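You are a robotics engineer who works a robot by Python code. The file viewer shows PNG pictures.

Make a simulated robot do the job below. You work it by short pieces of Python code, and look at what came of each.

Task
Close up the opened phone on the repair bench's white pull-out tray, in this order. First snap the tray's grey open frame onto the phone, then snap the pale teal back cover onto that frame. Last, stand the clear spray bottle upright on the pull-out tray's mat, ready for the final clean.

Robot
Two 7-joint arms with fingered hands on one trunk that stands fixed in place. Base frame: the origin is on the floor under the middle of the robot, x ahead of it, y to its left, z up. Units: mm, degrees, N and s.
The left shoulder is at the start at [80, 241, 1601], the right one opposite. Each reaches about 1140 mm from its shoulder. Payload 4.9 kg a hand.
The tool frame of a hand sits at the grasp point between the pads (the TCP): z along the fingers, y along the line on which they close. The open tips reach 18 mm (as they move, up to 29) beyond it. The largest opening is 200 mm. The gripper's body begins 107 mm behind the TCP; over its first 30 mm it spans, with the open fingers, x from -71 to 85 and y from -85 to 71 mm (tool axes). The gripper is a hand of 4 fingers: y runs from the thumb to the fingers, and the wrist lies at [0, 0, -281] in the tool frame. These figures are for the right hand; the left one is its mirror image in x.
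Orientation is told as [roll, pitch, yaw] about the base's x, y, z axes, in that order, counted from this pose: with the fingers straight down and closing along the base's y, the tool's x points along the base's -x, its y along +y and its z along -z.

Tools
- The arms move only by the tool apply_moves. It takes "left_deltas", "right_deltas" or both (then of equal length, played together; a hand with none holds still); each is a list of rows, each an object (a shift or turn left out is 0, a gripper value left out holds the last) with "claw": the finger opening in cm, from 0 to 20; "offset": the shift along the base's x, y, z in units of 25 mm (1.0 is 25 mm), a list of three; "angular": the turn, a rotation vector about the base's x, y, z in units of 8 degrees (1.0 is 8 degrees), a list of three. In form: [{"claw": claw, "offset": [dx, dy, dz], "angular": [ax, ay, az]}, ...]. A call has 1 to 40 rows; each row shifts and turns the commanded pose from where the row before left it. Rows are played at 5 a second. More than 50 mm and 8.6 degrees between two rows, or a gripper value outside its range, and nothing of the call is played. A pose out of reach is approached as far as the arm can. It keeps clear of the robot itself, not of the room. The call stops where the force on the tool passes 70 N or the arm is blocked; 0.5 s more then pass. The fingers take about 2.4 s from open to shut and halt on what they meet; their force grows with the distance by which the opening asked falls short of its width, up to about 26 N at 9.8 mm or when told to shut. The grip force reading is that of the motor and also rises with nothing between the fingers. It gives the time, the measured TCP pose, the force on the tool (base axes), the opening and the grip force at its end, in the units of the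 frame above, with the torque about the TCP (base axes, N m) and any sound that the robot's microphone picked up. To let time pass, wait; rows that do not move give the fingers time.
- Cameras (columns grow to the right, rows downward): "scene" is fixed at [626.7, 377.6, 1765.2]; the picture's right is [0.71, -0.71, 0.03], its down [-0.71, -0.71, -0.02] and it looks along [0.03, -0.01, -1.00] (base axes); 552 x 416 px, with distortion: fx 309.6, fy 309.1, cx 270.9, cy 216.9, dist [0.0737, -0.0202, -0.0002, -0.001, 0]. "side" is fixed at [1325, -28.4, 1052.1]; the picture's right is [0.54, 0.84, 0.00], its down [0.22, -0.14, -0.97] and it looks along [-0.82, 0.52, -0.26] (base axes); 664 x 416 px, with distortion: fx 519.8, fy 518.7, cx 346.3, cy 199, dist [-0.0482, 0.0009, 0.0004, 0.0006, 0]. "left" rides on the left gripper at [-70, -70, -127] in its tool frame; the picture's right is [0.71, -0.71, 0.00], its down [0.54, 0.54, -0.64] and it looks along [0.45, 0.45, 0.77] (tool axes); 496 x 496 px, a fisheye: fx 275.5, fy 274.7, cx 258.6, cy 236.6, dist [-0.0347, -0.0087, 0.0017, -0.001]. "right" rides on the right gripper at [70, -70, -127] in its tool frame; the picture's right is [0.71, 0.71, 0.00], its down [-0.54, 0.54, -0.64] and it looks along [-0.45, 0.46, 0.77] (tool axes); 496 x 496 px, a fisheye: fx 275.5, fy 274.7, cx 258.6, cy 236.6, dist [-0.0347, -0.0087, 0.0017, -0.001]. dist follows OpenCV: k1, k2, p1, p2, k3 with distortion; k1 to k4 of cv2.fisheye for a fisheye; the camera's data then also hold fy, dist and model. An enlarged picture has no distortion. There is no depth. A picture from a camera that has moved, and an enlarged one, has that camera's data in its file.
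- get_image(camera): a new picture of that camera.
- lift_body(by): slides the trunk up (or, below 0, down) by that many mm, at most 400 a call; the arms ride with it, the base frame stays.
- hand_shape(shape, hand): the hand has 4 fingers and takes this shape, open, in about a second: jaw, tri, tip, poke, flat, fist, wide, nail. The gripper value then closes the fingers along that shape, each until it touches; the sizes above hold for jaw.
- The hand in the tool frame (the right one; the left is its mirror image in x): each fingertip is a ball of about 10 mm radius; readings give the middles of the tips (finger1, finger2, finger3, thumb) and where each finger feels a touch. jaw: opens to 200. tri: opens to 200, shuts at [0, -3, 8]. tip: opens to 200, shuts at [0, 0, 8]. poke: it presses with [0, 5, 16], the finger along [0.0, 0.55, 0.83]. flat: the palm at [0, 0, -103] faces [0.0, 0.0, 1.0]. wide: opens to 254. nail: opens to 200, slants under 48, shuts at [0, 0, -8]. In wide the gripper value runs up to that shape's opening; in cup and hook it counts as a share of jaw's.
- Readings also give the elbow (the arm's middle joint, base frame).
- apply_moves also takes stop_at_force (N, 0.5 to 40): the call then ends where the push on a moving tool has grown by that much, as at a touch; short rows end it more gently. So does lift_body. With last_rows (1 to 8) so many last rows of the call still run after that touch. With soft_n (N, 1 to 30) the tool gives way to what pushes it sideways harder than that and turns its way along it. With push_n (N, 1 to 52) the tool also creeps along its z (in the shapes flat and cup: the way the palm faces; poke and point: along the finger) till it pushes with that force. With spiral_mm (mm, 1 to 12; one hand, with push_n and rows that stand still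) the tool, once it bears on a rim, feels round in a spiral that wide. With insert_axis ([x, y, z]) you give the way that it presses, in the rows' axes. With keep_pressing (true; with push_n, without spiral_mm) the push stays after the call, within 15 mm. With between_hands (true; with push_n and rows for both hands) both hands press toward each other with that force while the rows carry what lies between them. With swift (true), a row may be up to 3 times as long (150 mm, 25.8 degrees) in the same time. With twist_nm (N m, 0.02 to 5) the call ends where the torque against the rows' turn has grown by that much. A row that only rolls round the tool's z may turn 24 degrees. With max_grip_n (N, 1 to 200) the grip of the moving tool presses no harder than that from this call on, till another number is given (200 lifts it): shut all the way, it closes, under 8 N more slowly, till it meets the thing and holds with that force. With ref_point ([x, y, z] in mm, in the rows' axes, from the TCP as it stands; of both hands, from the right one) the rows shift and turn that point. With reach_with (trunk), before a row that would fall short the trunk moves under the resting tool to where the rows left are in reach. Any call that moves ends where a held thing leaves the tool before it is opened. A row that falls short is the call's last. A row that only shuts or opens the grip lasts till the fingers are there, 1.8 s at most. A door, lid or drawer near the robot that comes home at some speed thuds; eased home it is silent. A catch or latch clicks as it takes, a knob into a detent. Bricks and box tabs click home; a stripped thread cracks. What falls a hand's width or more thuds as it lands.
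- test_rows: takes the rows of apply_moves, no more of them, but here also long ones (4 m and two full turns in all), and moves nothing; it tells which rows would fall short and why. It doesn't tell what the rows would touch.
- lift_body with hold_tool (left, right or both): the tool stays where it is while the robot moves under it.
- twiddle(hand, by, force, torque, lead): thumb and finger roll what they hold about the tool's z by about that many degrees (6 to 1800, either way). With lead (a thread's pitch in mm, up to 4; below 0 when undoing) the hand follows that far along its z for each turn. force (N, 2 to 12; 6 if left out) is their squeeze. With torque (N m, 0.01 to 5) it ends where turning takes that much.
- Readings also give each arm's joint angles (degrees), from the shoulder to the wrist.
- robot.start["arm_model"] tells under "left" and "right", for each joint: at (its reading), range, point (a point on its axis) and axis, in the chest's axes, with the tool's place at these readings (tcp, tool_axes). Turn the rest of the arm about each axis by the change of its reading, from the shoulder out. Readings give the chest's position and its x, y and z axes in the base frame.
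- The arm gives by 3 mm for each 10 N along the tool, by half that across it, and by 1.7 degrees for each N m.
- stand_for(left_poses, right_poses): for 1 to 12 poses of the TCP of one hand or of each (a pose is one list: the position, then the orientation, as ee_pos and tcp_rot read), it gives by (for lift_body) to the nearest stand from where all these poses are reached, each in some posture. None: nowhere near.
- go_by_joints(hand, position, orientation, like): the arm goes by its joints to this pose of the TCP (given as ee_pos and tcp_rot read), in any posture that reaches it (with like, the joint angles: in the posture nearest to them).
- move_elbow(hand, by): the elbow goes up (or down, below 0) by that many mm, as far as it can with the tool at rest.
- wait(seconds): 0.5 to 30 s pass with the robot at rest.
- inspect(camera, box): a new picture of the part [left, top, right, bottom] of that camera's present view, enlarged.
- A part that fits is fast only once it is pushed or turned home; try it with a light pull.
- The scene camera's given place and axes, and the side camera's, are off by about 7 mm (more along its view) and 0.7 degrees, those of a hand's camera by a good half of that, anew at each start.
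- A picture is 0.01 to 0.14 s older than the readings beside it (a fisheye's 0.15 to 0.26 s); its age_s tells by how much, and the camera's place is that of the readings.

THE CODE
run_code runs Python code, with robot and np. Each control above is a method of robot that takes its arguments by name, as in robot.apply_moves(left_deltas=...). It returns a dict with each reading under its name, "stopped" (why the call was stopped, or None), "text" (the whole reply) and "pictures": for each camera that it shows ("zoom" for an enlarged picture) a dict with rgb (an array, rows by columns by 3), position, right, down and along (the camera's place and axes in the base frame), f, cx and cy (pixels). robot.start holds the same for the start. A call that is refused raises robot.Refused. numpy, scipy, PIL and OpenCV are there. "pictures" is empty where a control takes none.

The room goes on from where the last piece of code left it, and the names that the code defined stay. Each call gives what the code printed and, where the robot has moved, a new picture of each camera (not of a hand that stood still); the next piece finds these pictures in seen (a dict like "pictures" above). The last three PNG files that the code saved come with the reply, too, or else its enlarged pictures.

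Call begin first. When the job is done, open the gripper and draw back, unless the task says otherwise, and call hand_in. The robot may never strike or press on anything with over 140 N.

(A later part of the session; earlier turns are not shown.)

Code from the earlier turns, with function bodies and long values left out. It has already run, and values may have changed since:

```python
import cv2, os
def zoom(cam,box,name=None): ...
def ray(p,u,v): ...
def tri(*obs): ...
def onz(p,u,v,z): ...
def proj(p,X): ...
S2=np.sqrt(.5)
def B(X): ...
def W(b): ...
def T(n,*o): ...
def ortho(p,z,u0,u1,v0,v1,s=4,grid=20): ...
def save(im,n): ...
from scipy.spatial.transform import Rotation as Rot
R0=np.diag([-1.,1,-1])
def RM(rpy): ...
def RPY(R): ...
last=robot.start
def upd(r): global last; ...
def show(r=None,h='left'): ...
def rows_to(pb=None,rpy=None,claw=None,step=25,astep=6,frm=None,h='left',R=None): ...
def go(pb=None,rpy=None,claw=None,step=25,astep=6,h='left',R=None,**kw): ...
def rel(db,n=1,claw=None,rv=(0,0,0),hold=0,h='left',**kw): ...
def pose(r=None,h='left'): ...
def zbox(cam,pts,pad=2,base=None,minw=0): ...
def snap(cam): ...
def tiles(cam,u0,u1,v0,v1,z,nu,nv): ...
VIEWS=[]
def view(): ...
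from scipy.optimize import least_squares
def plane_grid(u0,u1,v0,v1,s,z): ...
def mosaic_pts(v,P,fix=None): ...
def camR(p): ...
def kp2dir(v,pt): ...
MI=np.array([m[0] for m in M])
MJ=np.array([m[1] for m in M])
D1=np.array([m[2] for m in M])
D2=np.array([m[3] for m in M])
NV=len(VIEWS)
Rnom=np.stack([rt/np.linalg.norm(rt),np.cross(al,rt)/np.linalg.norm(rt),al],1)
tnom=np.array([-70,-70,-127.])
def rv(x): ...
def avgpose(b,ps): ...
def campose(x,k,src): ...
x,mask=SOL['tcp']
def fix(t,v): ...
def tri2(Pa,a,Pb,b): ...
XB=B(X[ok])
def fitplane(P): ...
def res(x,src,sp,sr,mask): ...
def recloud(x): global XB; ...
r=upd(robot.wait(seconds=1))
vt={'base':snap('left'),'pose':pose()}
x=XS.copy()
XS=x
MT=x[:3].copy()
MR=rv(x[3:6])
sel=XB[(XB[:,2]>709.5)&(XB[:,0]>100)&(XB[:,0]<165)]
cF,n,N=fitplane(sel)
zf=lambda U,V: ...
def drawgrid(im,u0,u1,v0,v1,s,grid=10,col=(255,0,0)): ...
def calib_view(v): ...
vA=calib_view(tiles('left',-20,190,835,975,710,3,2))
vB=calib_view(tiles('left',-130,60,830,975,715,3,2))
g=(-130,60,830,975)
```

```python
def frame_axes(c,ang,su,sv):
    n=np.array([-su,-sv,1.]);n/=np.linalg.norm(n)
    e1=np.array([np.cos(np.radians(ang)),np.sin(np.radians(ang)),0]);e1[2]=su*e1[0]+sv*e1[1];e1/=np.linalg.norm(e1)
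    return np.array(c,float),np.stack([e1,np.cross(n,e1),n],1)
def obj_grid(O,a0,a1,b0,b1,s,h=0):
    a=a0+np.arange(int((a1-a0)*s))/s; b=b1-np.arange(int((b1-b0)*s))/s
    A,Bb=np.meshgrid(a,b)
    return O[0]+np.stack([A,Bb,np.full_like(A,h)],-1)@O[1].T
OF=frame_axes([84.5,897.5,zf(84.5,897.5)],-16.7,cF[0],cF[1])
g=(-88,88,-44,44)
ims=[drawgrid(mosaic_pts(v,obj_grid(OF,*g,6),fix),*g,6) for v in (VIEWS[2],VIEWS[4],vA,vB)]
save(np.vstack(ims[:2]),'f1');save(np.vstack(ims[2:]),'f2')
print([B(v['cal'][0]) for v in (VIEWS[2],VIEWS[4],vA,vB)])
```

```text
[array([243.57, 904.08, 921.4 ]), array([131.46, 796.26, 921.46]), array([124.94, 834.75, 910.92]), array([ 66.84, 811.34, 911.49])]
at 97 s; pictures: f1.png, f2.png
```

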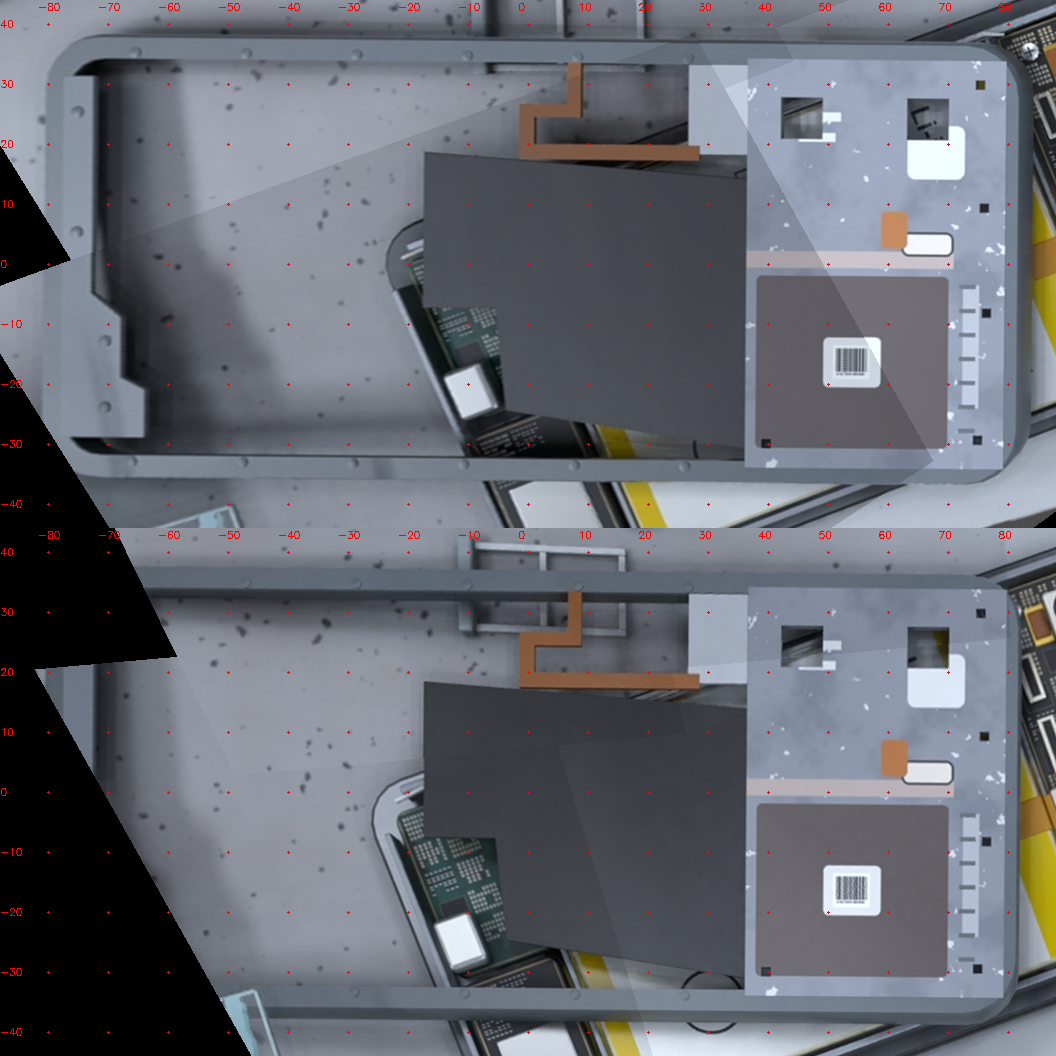

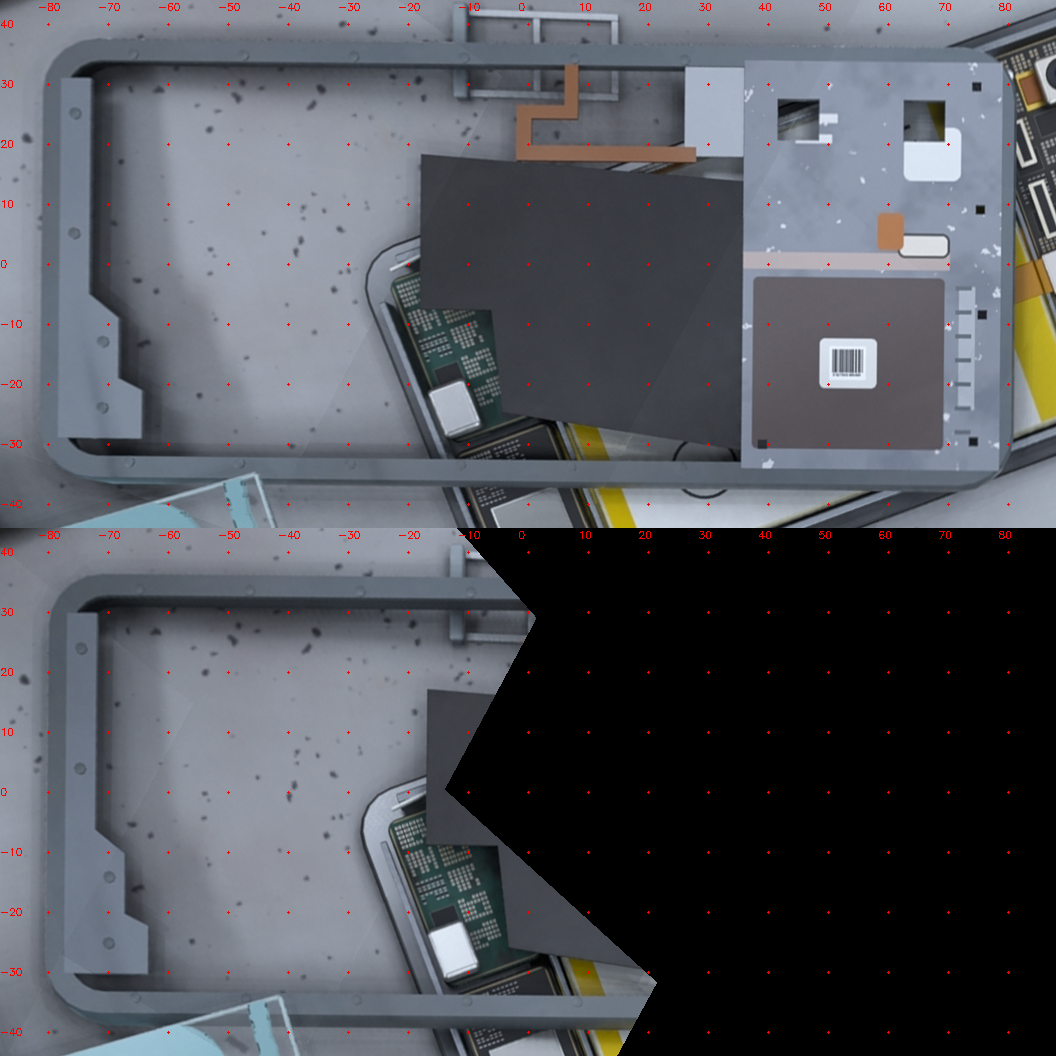

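```python
c=OF[0]+OF[1]@np.array([0.7,0.54,0]); OF=frame_axes(c,-17.24,cF[0],cF[1]); print(OF)
def crops(vs,O,regs,s=14,h=0,grid=2):
    rows=[]
    for v in vs:
        row=[]
        for g in regs:
            im=mosaic_pts(v,obj_grid(O,*g,s,h),fix)
            lo,hi=np.percentile(im,1),np.percentile(im,99.5); im=np.clip((im.astype(float)-lo)/(hi-lo+1e-6)*255,0,255).astype(np.uint8)
            im=np.ascontiguousarray(im)
            for a in range(int(np.ceil(g[0]/grid)*grid),int(g[1]),grid):
                x=int(round((a-g[0])*s)); cv2.putText(im,str(a),(x-9,9),0,0.3,(255,0,0),1)
                for b in range(int(np.ceil(g[2]/grid)*grid),int(g[3]),grid):
                    cv2.drawMarker(im,(x,int(round((g[3]-b)*s))),(255,0,0),cv2.MARKER_CROSS,3,1)
            for b in range(int(np.ceil(g[2]/grid)*grid),int(g[3]),grid): cv2.putText(im,str(b),(0,int(round((g[3]-b)*s))+3),0,0.3,(255,0,0),1)
            row.append(np.pad(im,((2,2),(2,2),(0,0))))
        rows.append(np.hstack(row))
    return np.vstack(rows)
regs=[(-84,-64,21,41),(-84,-64,-41,-21),(65,85,21,41),(65,85,-41,-21)]
save(crops([VIEWS[1],VIEWS[2],VIEWS[3],VIEWS[6]],OF,regs),'f1')
print([ (B(v['cal'][0])-OF[0])@OF[1] for v in VIEWS])
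```

```text
(array([ 85.33, 897.82, 711.4 ]), array([[ 0.95,  0.3 , -0.03],
       [-0.3 ,  0.95,  0.07],
       [ 0.05, -0.05,  1.  ]]))
[array([142.17, -59.57, 191.74]), array([165.34,   7.2 , 171.25]), array([160.29,  41.79, 204.31]), array([ 80.45, -78.25, 170.38]), array([ 85.28, -94.44, 200.94]), array([201.07, -15.51, 163.26]), array([ 73.74, -69.36, 178.54])]
at 97 s; pictures: f1.png
```

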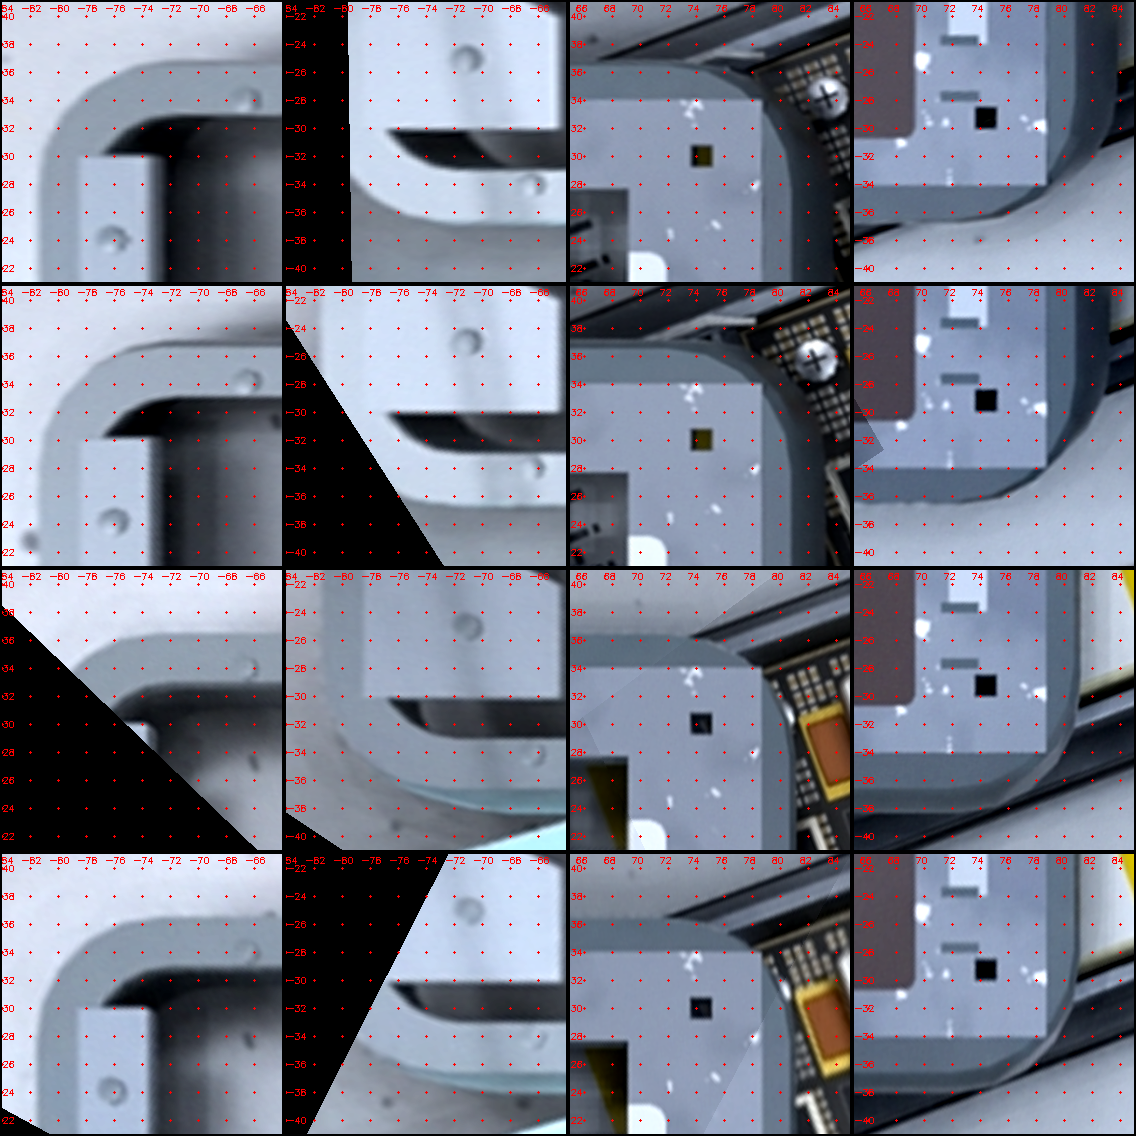

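```python
OF=(OF[0]+OF[1]@np.array([-0.2,0,0]),OF[1]); OF0=OF
TS=8
def patch(v,O,pt,r):
    a=np.arange(-int(r*TS),int(r*TS)+1)/TS
    A,Bb=np.meshgrid(pt[0]+a,pt[1]-a)
    P=O[0]+np.stack([A,Bb,np.full_like(A,pt[2])],-1)@O[1].T
    return mosaic_pts(v,P,fix)
def gray(im): return cv2.GaussianBlur(cv2.cvtColor(im,cv2.COLOR_RGB2GRAY).astype(np.float32),(0,0),0.8)
def mk_tpl(vs,O,lms):
    out=[]
    for (x,y,h,r) in lms:
        ts=[]
        for v in vs:
            im=patch(v,O,(x,y,h),r)
            if (im.sum(2)==0).mean()<0.01: ts.append(gray(im))
        if ts: out.append((np.array([x,y,h],float),r,ts))
    return out
def match(v,O,tpl,sr,thr=0.7):
    obs=[]
    for pt,r,ts in tpl:
        g=gray(patch(v,O,pt,r+sr)); best=(-1,)
        for t in ts:
            c=cv2.matchTemplate(g,t,cv2.TM_CCOEFF_NORMED); j,i=np.unravel_index(np.argmax(c),c.shape)
            if 0<i<c.shape[1]-1 and 0<j<c.shape[0]-1 and c[j,i]>best[0]:
                dx=0.5*(c[j,i-1]-c[j,i+1])/(c[j,i-1]-2*c[j,i]+c[j,i+1]-1e-9); dy=0.5*(c[j-1,i]-c[j+1,i])/(c[j-1,i]-2*c[j,i]+c[j+1,i]-1e-9)
                best=(c[j,i],(i+dx-(c.shape[1]-1)/2)/TS,-(j+dy-(c.shape[0]-1)/2)/TS)
        if best[0]>thr:
            X=O[0]+O[1]@(pt+np.array([best[1],best[2],0])); C=B(v['cal'][0]); d=X-C
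            obs.append((pt,C,d/np.linalg.norm(d),best[0]))
    return obs
def solve(O,obs,prior=(5,5,5,3,3,3)):
    P=np.array([o[0] for o in obs]);C=np.array([o[1] for o in obs]);D=np.array([o[2] for o in obs])
    def f(x):
        X=O[0]+x[:3]+P@(rv(x[3:])@O[1]).T-C; n=np.linalg.norm(X,axis=1)[:,None]
        return np.cross(X/n,D)*180
    def g(x):
        e=f(x)/0.08; n=np.linalg.norm(e,axis=1)[:,None]+1e-9
        return np.concatenate([(e/n*np.sqrt(np.log1p(n**2))).ravel(),x/np.array(prior)])
    x0=least_squares(lambda x:np.concatenate([f(x).ravel()/0.3,x/np.array(prior)]),np.zeros(6),loss='soft_l1').x
    x=least_squares(g,x0).x
    return (O[0]+x[:3],rv(x[3:])@O[1]),np.linalg.norm(f(x),axis=1)
def track(vs,O,tpl,srs=(5,1.5,0.8),prior=(5,5,5,3,3,3),verbose=True):
    vs=vs if isinstance(vs,list) else [vs]
    for sr in srs:
        obs=sum([match(v,O,tpl,sr) for v in vs],[]); O,e=solve(O,obs,prior)
    if verbose: print('  n',len(obs),'inl',(e<0.25).sum(),'med %.3f'%np.median(e),'xrange',min(o[0][0] for o,k in zip(obs,e) if k<0.25),max(o[0][0] for o,k in zip(obs,e) if k<0.25),desc(O))
    return O
def desc(O):
    R=O[1]; return 'c=%s yaw=%.2f slope_e1=%.2f slope_e2=%.2f'%(O[0],np.degrees(np.arctan2(R[1,0],R[0,0])),np.degrees(np.arcsin(R[2,0])),np.degrees(np.arcsin(R[2,1])))
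LMF=[(49.5,-13,0,3),(57,-20,0,3),(59,6,0,3),(69,3,0,3),(70,15.5,0,3),(64,16,0,3),(74.5,30,0,2.5),(75,9.5,0,2.5),(75,-8,0,3),(74.5,-29.3,0,3),(39.5,-30.5,0,2.5),(39.5,-2,0,2.5),(69,-3,0,3),(73,-20,0,3),(69,-30,0,3),(52,23,0,2.5),(38,27,0,2.5),(43,9,0,3),
     (-76,24,0,2),(-76,4,0,2),(-71,-14,0,2),(-71,-25,0,2)]+[(x,y,0,1.5) for x in (-66.3,-47.8,-29.3,-10.8,7.7,26.2) for y in (34,-34)]
TF=mk_tpl([VIEWS[1],VIEWS[6],VIEWS[2],VIEWS[4]],OF,LMF)
for v in [VIEWS[0],VIEWS[3],VIEWS[5],vA]: track(v,OF,TF)
MW=np.array([[S2,S2,0],[-S2,S2,0],[0,0,1]])  # bench -> base
def toolR(O): return MW@np.stack([-O[1][:,0],O[1][:,1],-O[1][:,2]],1)
gp=OF[0]+OF[1]@np.array([57,0,8]); print(gp,RPY(toolR(OF)))
go([100,885,790],R=toolR(OF),claw=84)
go(gp+[0,0,25],R=toolR(OF)); upd(robot.wait(seconds=0.7))
v=calib_view(tiles('left',0,175,835,955,712,3,2)); O1=track(v,OF,TF)
zoom('side',[395,215,505,310])
```

```text
n 33 inl 33 med 0.018 xrange -76.0 75.0 c=[ 85.18 897.83 711.44] yaw=-17.24 slope_e1=3.11 slope_e2=-3.14
  n 31 inl 31 med 0.021 xrange -71.0 75.0 c=[ 85.12 897.91 711.31] yaw=-17.21 slope_e1=2.98 slope_e2=-3.10
  n 34 inl 33 med 0.020 xrange -76.0 75.0 c=[ 85.08 897.86 711.31] yaw=-17.23 slope_e1=3.08 slope_e2=-3.07
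  n 34 inl 33 med 0.022 xrange -76.0 75.0 c=[ 84.53 897.97 711.09] yaw=-17.28 slope_e1=3.09 slope_e2=-3.27
[139.22 881.55 722.41] [ -3.13  -3.06 -62.24]
t 98.2 stop: None | B [ 99.56 886.29 791.7 ] rot [-3.5, -2.8, -62.1] F(b) [ 0.35 -0.64  0.3 ] M [-0.03, -0.04, 0.02] w 144.4 gf 0.1
t 99.3 stop: None | B [139.72 880.21 746.7 ] rot [-2.8, -3.1, -62.1] F(b) [ 0.   -0.42 -0.5 ] M [0.01, 0.0, -0.03] w 82.0 gf 0.2
  n 34 inl 34 med 0.025 xrange -76.0 75.0 c=[ 85.14 897.58 711.65] yaw=-17.23 slope_e1=3.13 slope_e2=-3.11
at 100 s; pictures: scene, left, side, 167_zoom.png, 168_zoom.png, 169_zoom.png
```

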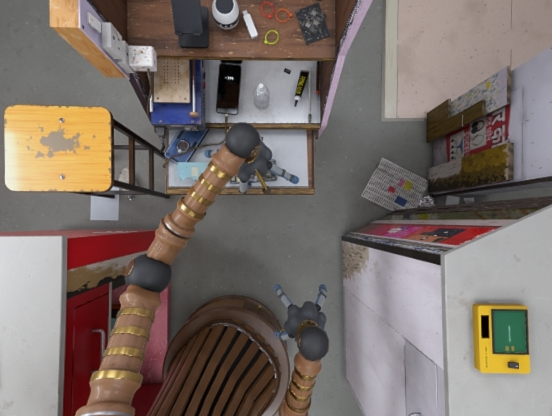

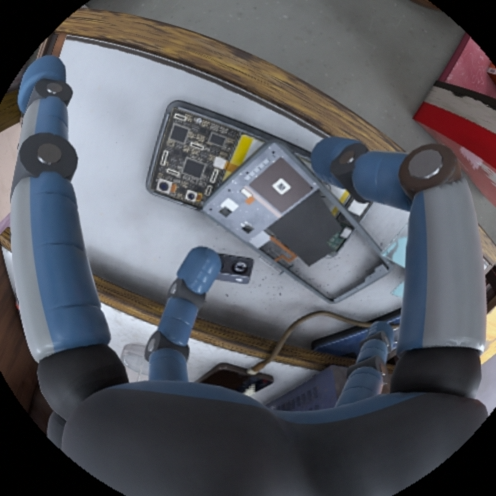

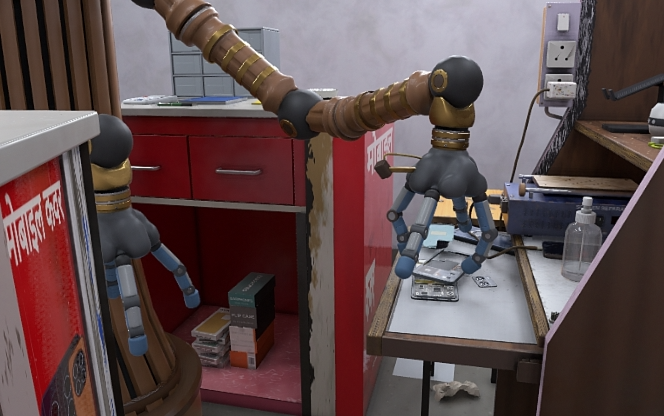

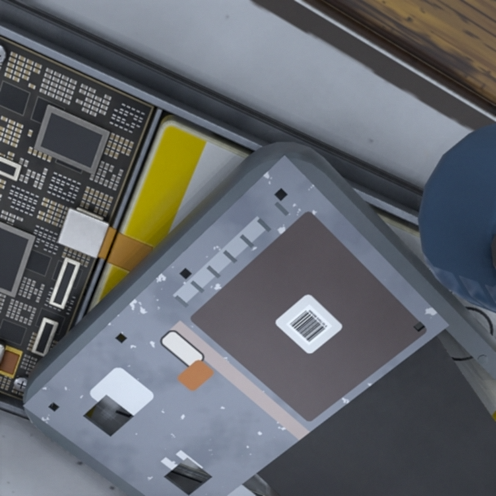

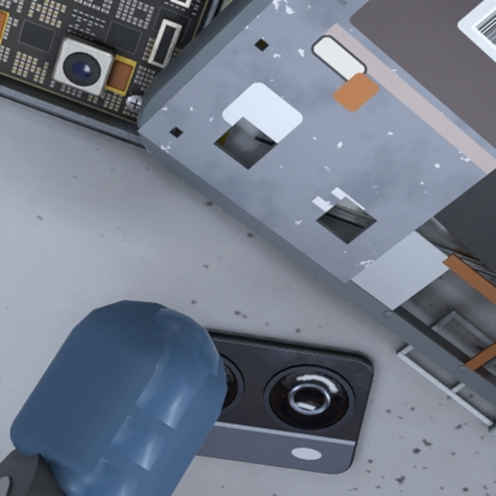

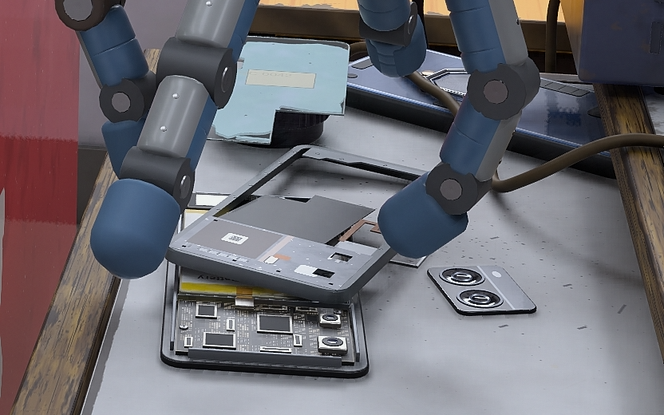

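```python
def tcp_est(v):
    P_,R_=avgpose(v['base'],v['pose']); R=R_@Rnom.T; return P_-R@tnom,R
def tcp_in(v,O):
    p,R=tcp_est(v); return (B(p)-O[0])@O[1], O[1].T@MW.T@R
print(tcp_in(v,O1))
t,_=tcp_in(v,O1)
d=O1[1]@(np.array([57,0,14])-t); rel(d,n=4,stop_at_force=2)
upd(robot.wait(seconds=0.5)); v=calib_view(tiles('left',0,175,835,955,712,3,2)); O1=track(v,OF,TF); t,_=tcp_in(v,O1); print(t)
d=O1[1]@(np.array([57,0,6.5])-t); rel(d,n=12,stop_at_force=1.5)
upd(robot.wait(seconds=0.5)); show(); v=calib_view(tiles('left',0,175,835,955,712,3,2)); O1=track(v,OF,TF); t,_=tcp_in(v,O1); print(t)
zoom('side',[405,235,495,305])
```

```text
(array([58.3 , -0.93, 32.48]), array([[-1.  , -0.  ,  0.  ],
       [-0.  ,  1.  ,  0.01],
       [-0.  ,  0.01, -1.  ]]))
t 101.2 stop: None | B [138.59 882.33 728.7 ] rot [-2.8, -3.2, -62.0] F(b) [-0.35  0.49 -0.4 ] M [-0.03, -0.02, -0.01] w 83.1 gf 0.1
  n 33 inl 33 med 0.024 xrange -76.0 75.0 c=[ 85.38 897.62 711.55] yaw=-17.26 slope_e1=3.14 slope_e2=-3.20
[56.42  0.38 13.88]
t 104.4 stop: None | B [140.86 880.07 722.8 ] rot [-2.5, -3.2, -62.1] F(b) [ 0.   0.  -0.2] M [-0.03, -0.01, 0.03] w 83.1 gf 0.0
t 104.9 stop: None | B [140.86 880.21 722.6 ] rot [-2.5, -3.2, -62.1] F(b) [-0.14 -0.28  0.5 ] M [0.03, -0.01, 0.04] w 83.3 gf 0.1
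    left_touch: [-, [5.7, 49.8, 19.8], -, -]
  n 33 inl 33 med 0.027 xrange -76.0 75.0 c=[ 85.4  897.6  712.06] yaw=-17.26 slope_e1=3.12 slope_e2=-2.98
[58.16 -0.58  7.09]
at 105 s; pictures: scene, left, side, 187_zoom.png, 188_zoom.png, 189_zoom.png
```

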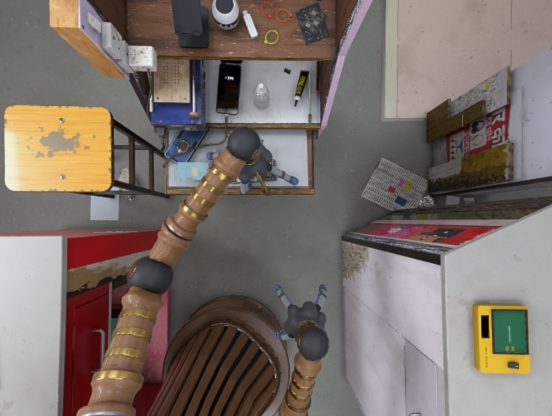

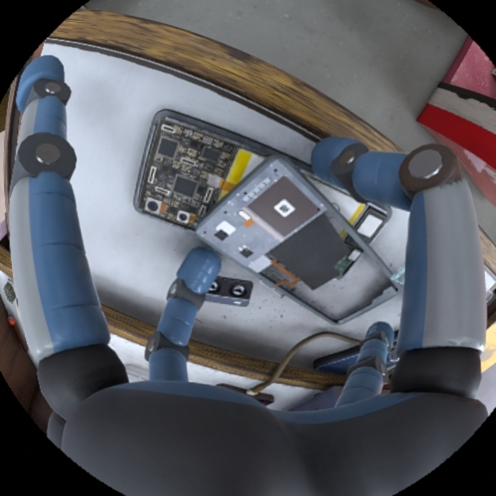

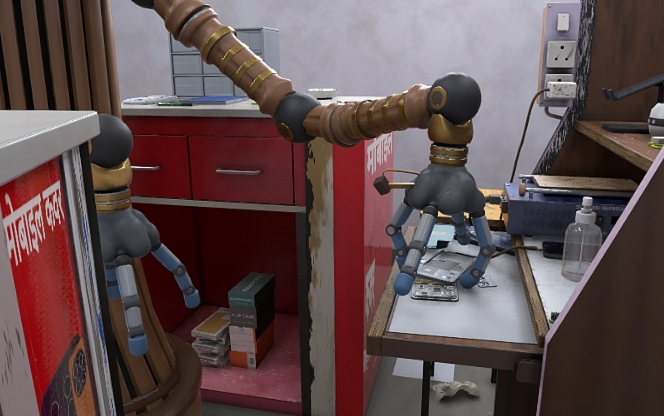

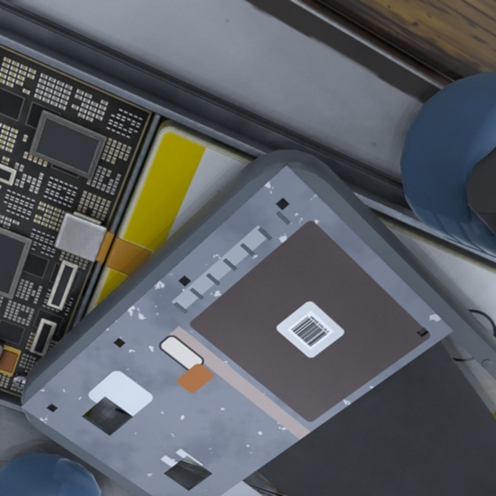

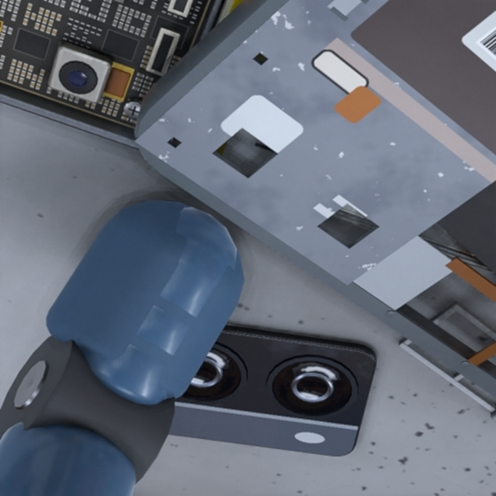

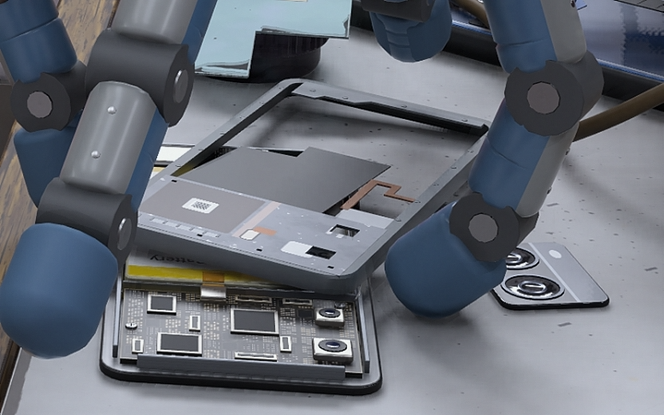

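```python
r=upd(robot.apply_moves(left_deltas=[{'claw':c} for c in (7.9,7.6,7.3,7.0,6.7,6.4,6.2)]+[{}]*3,max_grip_n=10)); show(); print(r['left_fingertips'])
v=calib_view(tiles('left',0,175,835,955,712,3,2)); O1=track(v,OF,TF); t,_=tcp_in(v,O1); print(t)
zoom('side',[405,235,495,305])
```

```text
t 107.3 stop: None | B [140.86 880.21 722.4 ] rot [-2.7, -3.3, -62.1] F(b) [-0.21 -0.21  0.1 ] M [0.02, 0.01, -0.01] w 70.8 gf 10.4
    left_touch: [-, [0.6, 36.3, 8.0], -, [-0.3, -37.7, 7.6]]
[[-116.2, -0.8, 6.2], [-0.2, 42.8, 8.2], [116.9, 0.3, 5.7], [0.1, -46.2, 8.4]]
  n 31 inl 31 med 0.024 xrange -71.0 75.0 c=[ 84.69 896.19 712.34] yaw=-17.89 slope_e1=2.75 slope_e2=-2.30
[58.33  1.68  7.04]
at 107 s; pictures: scene, left, side, 197_zoom.png, 198_zoom.png, 199_zoom.png
```

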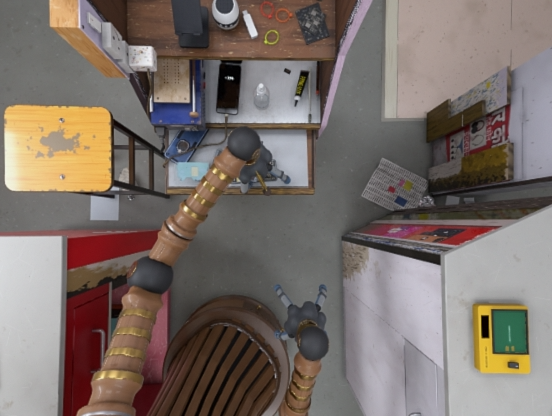

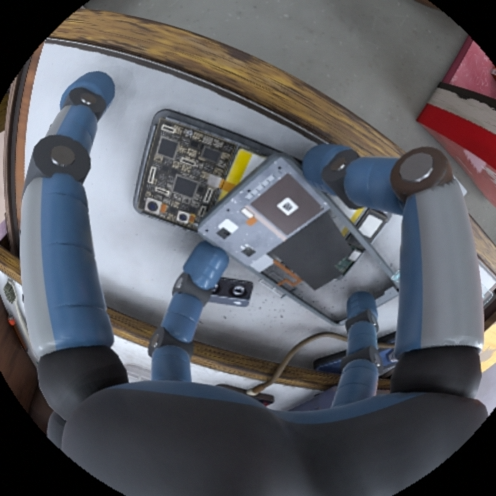

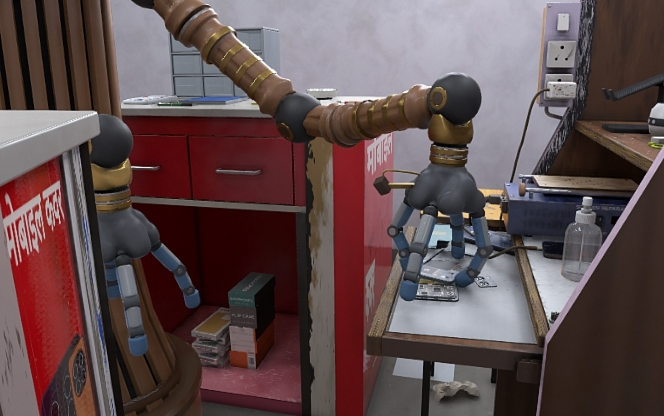

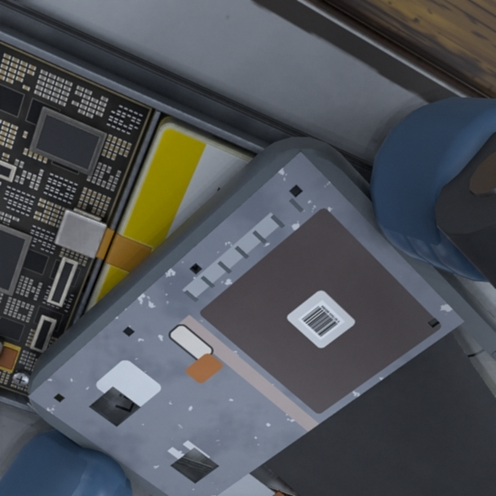

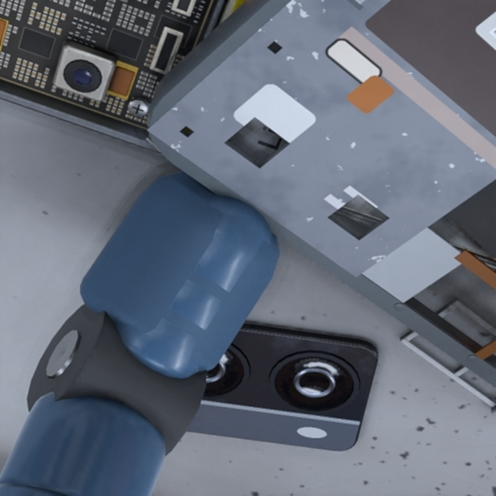

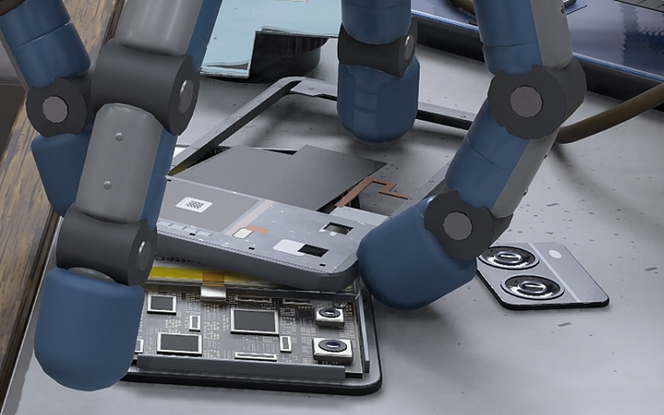

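```python
r=upd(robot.apply_moves(left_deltas=[{'claw':6.7}]+[{}]*4,max_grip_n=200)); show(); print(r['left_fingertips'])
r=upd(robot.wait(seconds=1)); show(); print(r['left_fingertips'])
v=calib_view(tiles('left',0,175,835,955,712,3,2)); O1=track(v,O1,TF); t,_=tcp_in(v,O1); print(t)
zoom('side',[405,235,495,305])
```

```text
t 108.5 stop: None | B [140.86 880.21 722.3 ] rot [-2.7, -3.3, -62.1] F(b) [-0.92  0.07  0.1 ] M [0.02, 0.0, -0.03] w 70.8 gf 10.0
    left_touch: [-, [0.2, 35.9, 7.9], -, [-0.3, -38.1, 8.2]]
[[-116.2, -0.8, 6.2], [-0.2, 42.8, 8.2], [116.9, 0.3, 5.7], [0.1, -46.2, 8.4]]
t 109.5 stop: None | B [140.86 880.21 722.4 ] rot [-2.7, -3.3, -62.1] F(b) [-0.71  0.28  0.1 ] M [0.0, 0.01, 0.0] w 70.8 gf 10.2
    left_touch: [-, [0.2, 35.4, 8.6], -, [0.0, -38.1, 7.9]]
[[-116.2, -0.8, 6.2], [-0.2, 42.8, 8.2], [116.9, 0.3, 5.7], [0.1, -46.2, 8.4]]
  n 31 inl 31 med 0.024 xrange -71.0 75.0 c=[ 84.69 896.2  712.3 ] yaw=-17.89 slope_e1=2.80 slope_e2=-2.31
[58.34  1.68  7.04]
at 110 s; pictures: scene, side, 208_zoom.png, 209_zoom.png, 210_zoom.png
```

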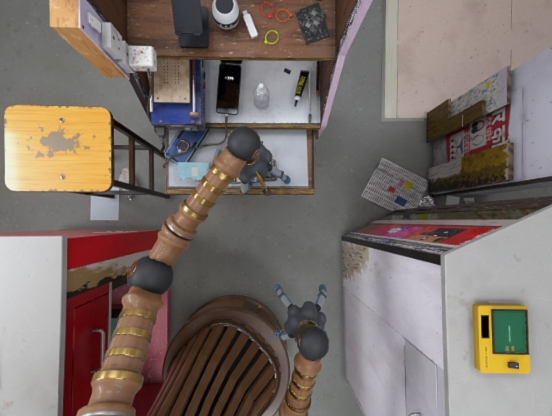

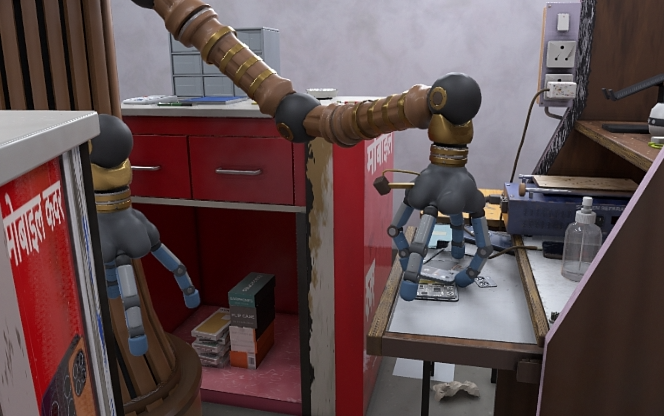

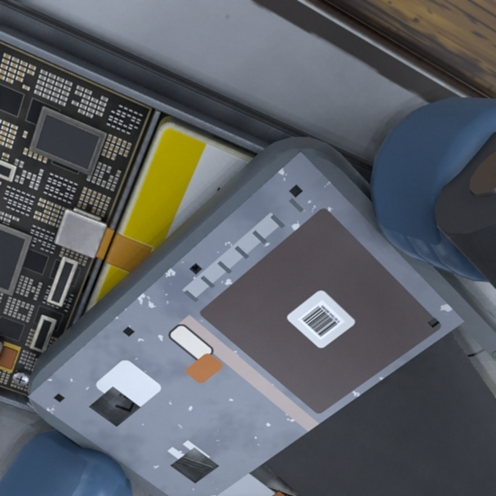

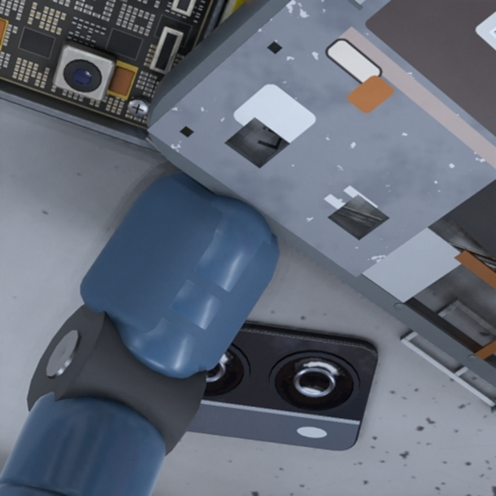

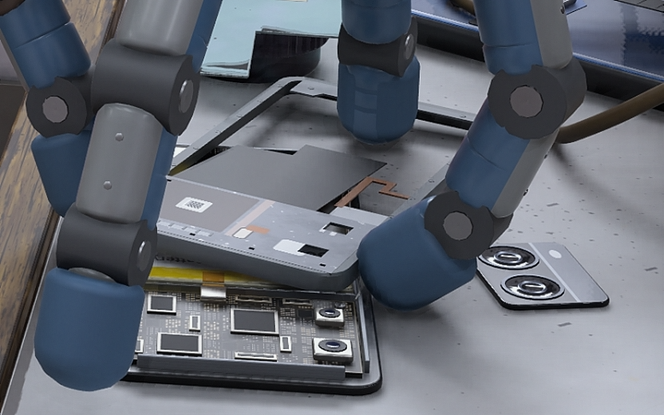

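```python
r=upd(robot.hand_shape(shape='tip',hand='right')); print(r['right_fingertips'])
for c in (84,76,70,67,62,55,20,3,0,30):
    r=upd(robot.apply_moves(right_deltas=[{'claw':c/10}]+[{}]*3)); print('  ',c,r['right_gripper_width'],r['right_finger_force'],r['right_fingertips'])
print(r['left_fingertips'])
```

```text
[[144.6, 0.4, -12.1], [0.2, 109.1, 7.9], [-144.2, 0.6, -12.2], [-0.1, -110.0, 8.2]]
   84 83.8 0.1 [[146.0, 0.2, -14.3], [-0.1, 52.0, 7.6], [-146.3, 0.0, -14.3], [-0.4, -51.2, 8.2]]
   76 76.0 0.1 [[146.1, -0.3, -12.4], [0.5, 48.3, 7.8], [-145.2, -0.5, -13.3], [-0.1, -48.0, 7.8]]
   70 70.9 0.0 [[144.7, -0.2, -11.9], [-0.2, 44.8, 7.5], [-145.3, 0.0, -12.1], [0.3, -44.5, 7.5]]
   67 66.5 0.1 [[144.7, -0.2, -11.9], [0.5, 42.5, 8.5], [-145.3, 0.0, -12.1], [-0.1, -42.9, 8.3]]
   62 62.4 0.1 [[143.3, -0.6, -11.9], [-0.3, 40.2, 8.7], [-143.0, 0.4, -11.3], [-0.6, -40.8, 7.3]]
   55 55.8 0.0 [[144.6, -0.9, -12.3], [0.1, 36.9, 8.0], [-145.6, -0.4, -14.0], [0.0, -37.5, 7.8]]
   20 19.8 0.2 [[145.9, 0.0, -12.7], [0.2, 19.5, 7.7], [-143.4, -0.3, -10.2], [-0.2, -20.1, 7.6]]
   3 0.0 26.4 [[126.3, -0.4, 0.4], [0.2, 5.5, 6.6], [-127.7, 0.3, 1.1], [-0.5, -6.9, 7.7]]
   0 0.0 25.9 [[115.0, 0.2, 6.0], [0.2, 5.5, 6.6], [-124.8, -0.1, 3.0], [-0.5, -6.9, 7.7]]
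   30 30.5 0.1 [[146.1, 0.0, -13.2], [-0.1, 25.2, 7.8], [-145.1, 0.3, -13.1], [0.0, -24.7, 7.8]]
[[-116.2, -0.8, 6.2], [-0.5, 42.9, 8.2], [116.9, 0.3, 5.7], [0.1, -46.2, 8.4]]
at 127 s; pictures: scene, right, side
```

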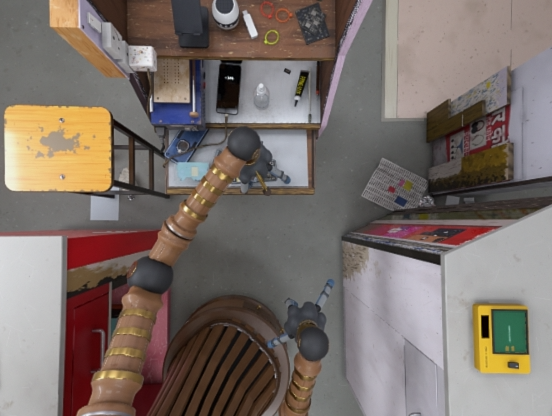

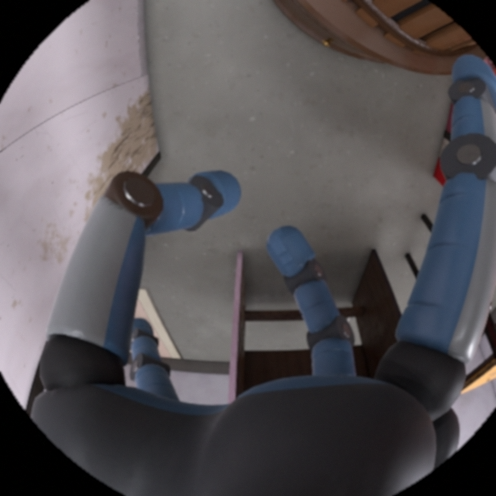

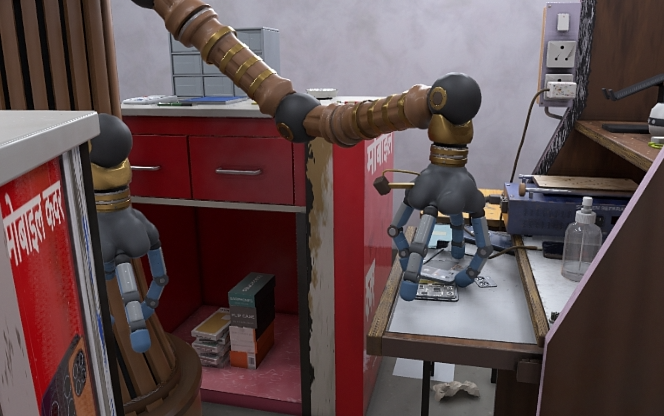

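```python
r=upd(robot.apply_moves(left_deltas=[{'claw':6.4}]+[{}]*3,max_grip_n=15)); show(); print(r['left_fingertips'])
rel([0.5,1.5,3],n=3); rel([2.3,7,1],n=5,hold=2)
def ftrack(O=None,pad=8):
    global OH
    upd(robot.wait(seconds=0.5))
    if O is None:
        p,R=pose(); O=(B(p)+MW.T@R@OH[0], MW.T@R@OH[1])
    v=calib_view(otiles('left',O,81+pad,37+pad,3,1)); O=track(v,O,TF)
    p,R=tcp_est(v); Rb=MW.T@R; OH=(Rb.T@(O[0]-B(p)),Rb.T@O[1])
    print('  in hand',OH[0],np.degrees(Rot.from_matrix(OH[1]@R0).as_rotvec()))
    return v,O
def otiles(cam,O,a,b,nu,nv):
    base=snap(cam); out=[]
    us=np.linspace(-a,a,nu+1); vs=np.linspace(-b,b,nv+1)
    for i in range(nu):
        for j in range(nv):
            pts=[O[0]+O[1]@np.array([x,y,c]) for x in np.linspace(us[i],us[i+1],3) for y in np.linspace(vs[j],vs[j+1],3) for c in (-4,2)]
            try: out.append(zbox(cam,pts,base=base))
            except Exception as e: print('tile fail',e)
    return {'base':base,'tiles':out,'cam':cam,'pose':pose()}
p,R=tcp_est(v); Rb=MW.T@R; OH=(Rb.T@(O1[0]-B(p)),Rb.T@O1[1]); print('  in hand',OH[0],np.degrees(Rot.from_matrix(OH[1]@R0).as_rotvec()))
v,O1=ftrack(); show(); print(last['left_fingertips'])
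zoom('side',[405,225,495,305])
```

```text
t 128.4 stop: None | B [140.86 880.21 722.3 ] rot [-2.7, -3.3, -61.9] F(b) [-0.71 -0.28  0.1 ] M [0.01, 0.04, -0.03] w 70.4 gf 15.1
    left_touch: [-, [-0.1, 35.4, 7.6], -, [0.6, -37.5, 8.1]]
[[-114.2, 0.2, 5.2], [-0.5, 42.9, 8.2], [116.9, 0.3, 5.7], [-0.6, -45.1, 8.0]]
t 129.5 stop: None | B [141.21 881.69 725.8 ] rot [-2.7, -3.3, -62.1] F(b) [ 0.21 -0.07  0.  ] M [0.02, 0.02, -0.04] w 70.4 gf 15.2
    left_touch: [-, [-0.1, 36.4, 8.4], -, [-0.1, -37.9, 7.6]]
t 130.9 stop: None | B [143.47 890.46 725.2 ] rot [-2.7, -3.2, -62.0] F(b) [-0.57  0.14 -0.7 ] M [0.02, -0.01, -0.02] w 70.4 gf 14.4
    left_touch: [-, [-0.4, 35.6, 7.7], -, [-0.6, -38.3, 7.9]]
  in hand [58.42 -0.83  6.52] [-0.32  0.52  0.8 ]
  n 31 inl 31 med 0.033 xrange -76.0 75.0 c=[ 87.19 906.3  712.88] yaw=-17.74 slope_e1=4.77 slope_e2=-2.16
  in hand [58.31 -0.62  8.52] [-0.51 -1.54  0.78]
t 131.4 stop: None | B [143.54 890.39 725.3 ] rot [-2.7, -3.2, -62.0] F(b) [ 0.   -0.14 -0.6 ] M [-0.01, -0.04, 0.01] w 70.4 gf 15.1
    left_touch: [-, [0.6, 36.2, 8.1], -, [-0.3, -37.9, 8.3]]
[[-114.2, 0.2, 5.2], [-0.5, 42.9, 8.2], [116.9, 0.3, 5.7], [-0.6, -45.1, 8.0]]
at 131 s; pictures: scene, left, side, 230_zoom.png, 231_zoom.png, 232_zoom.png
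```

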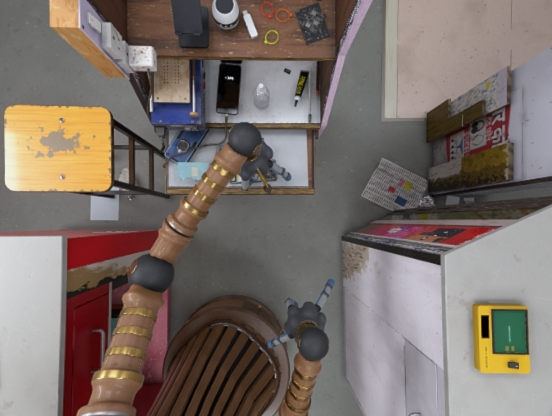

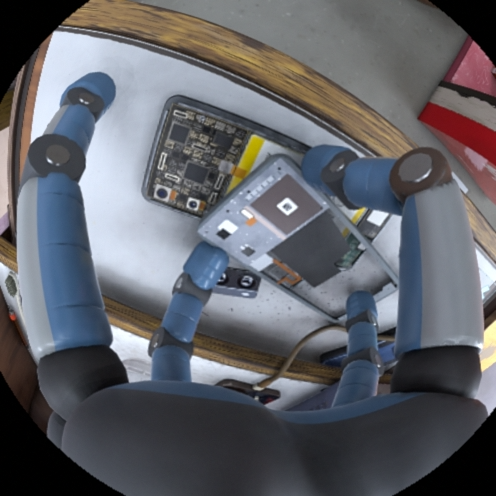

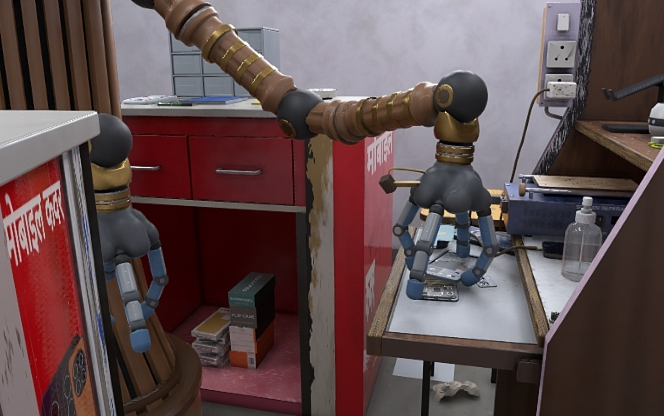

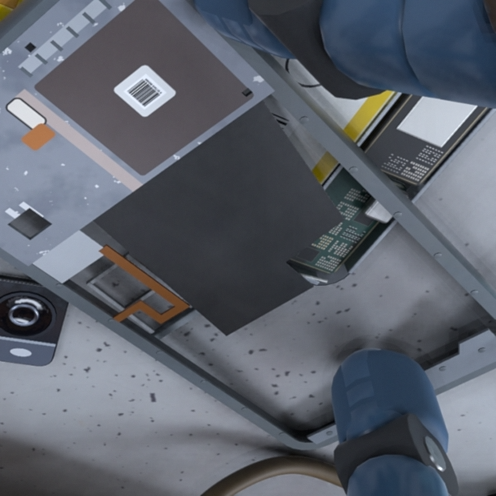

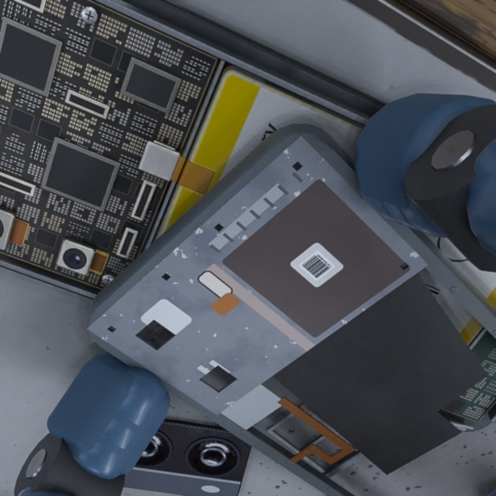

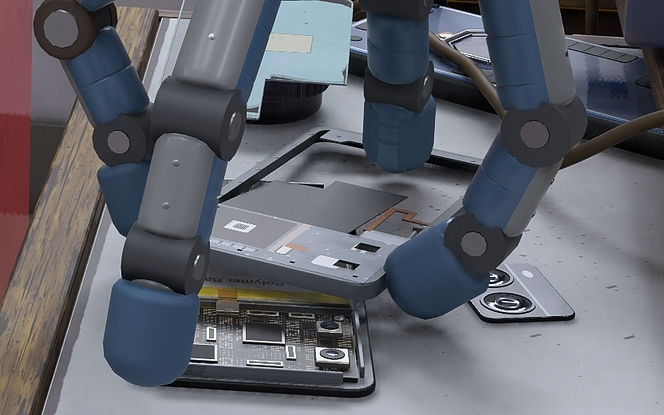

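```python
rel([0,0,5],n=3); v,O1=ftrack()
upd(robot.wait(seconds=2)); v,O1=ftrack()
def low(O): return min((O[0]+O[1]@np.array([a,b,-6.3]))[2] for a in (-78,78) for b in (-34,34))
print(low(O1),low(OF0))
zoom('side',[405,225,495,305])
```

```text
t 132.5 stop: None | B [143.75 889.05 731.3 ] rot [-2.7, -3.2, -62.0] F(b) [-0.14  0.71 -1.2 ] M [-0.01, 0.03, 0.01] w 70.4 gf 15.0
    left_touch: [-, [0.1, 36.3, 8.3], -, [0.2, -37.5, 8.1]]
  n 31 inl 30 med 0.027 xrange -76.0 75.0 c=[ 88.03 905.18 718.64] yaw=-17.80 slope_e1=4.97 slope_e2=-2.12
  in hand [58.3  -0.6   8.71] [-0.53 -1.79  0.8 ]
  n 32 inl 31 med 0.025 xrange -76.0 75.0 c=[ 87.95 905.18 718.57] yaw=-17.79 slope_e1=4.94 slope_e2=-2.11
  in hand [58.36 -0.58  8.77] [-0.54 -1.76  0.79]
704.3220640766147 699.0808732860627
at 135 s; pictures: scene, left, side, 244_zoom.png, 245_zoom.png, 246_zoom.png
```

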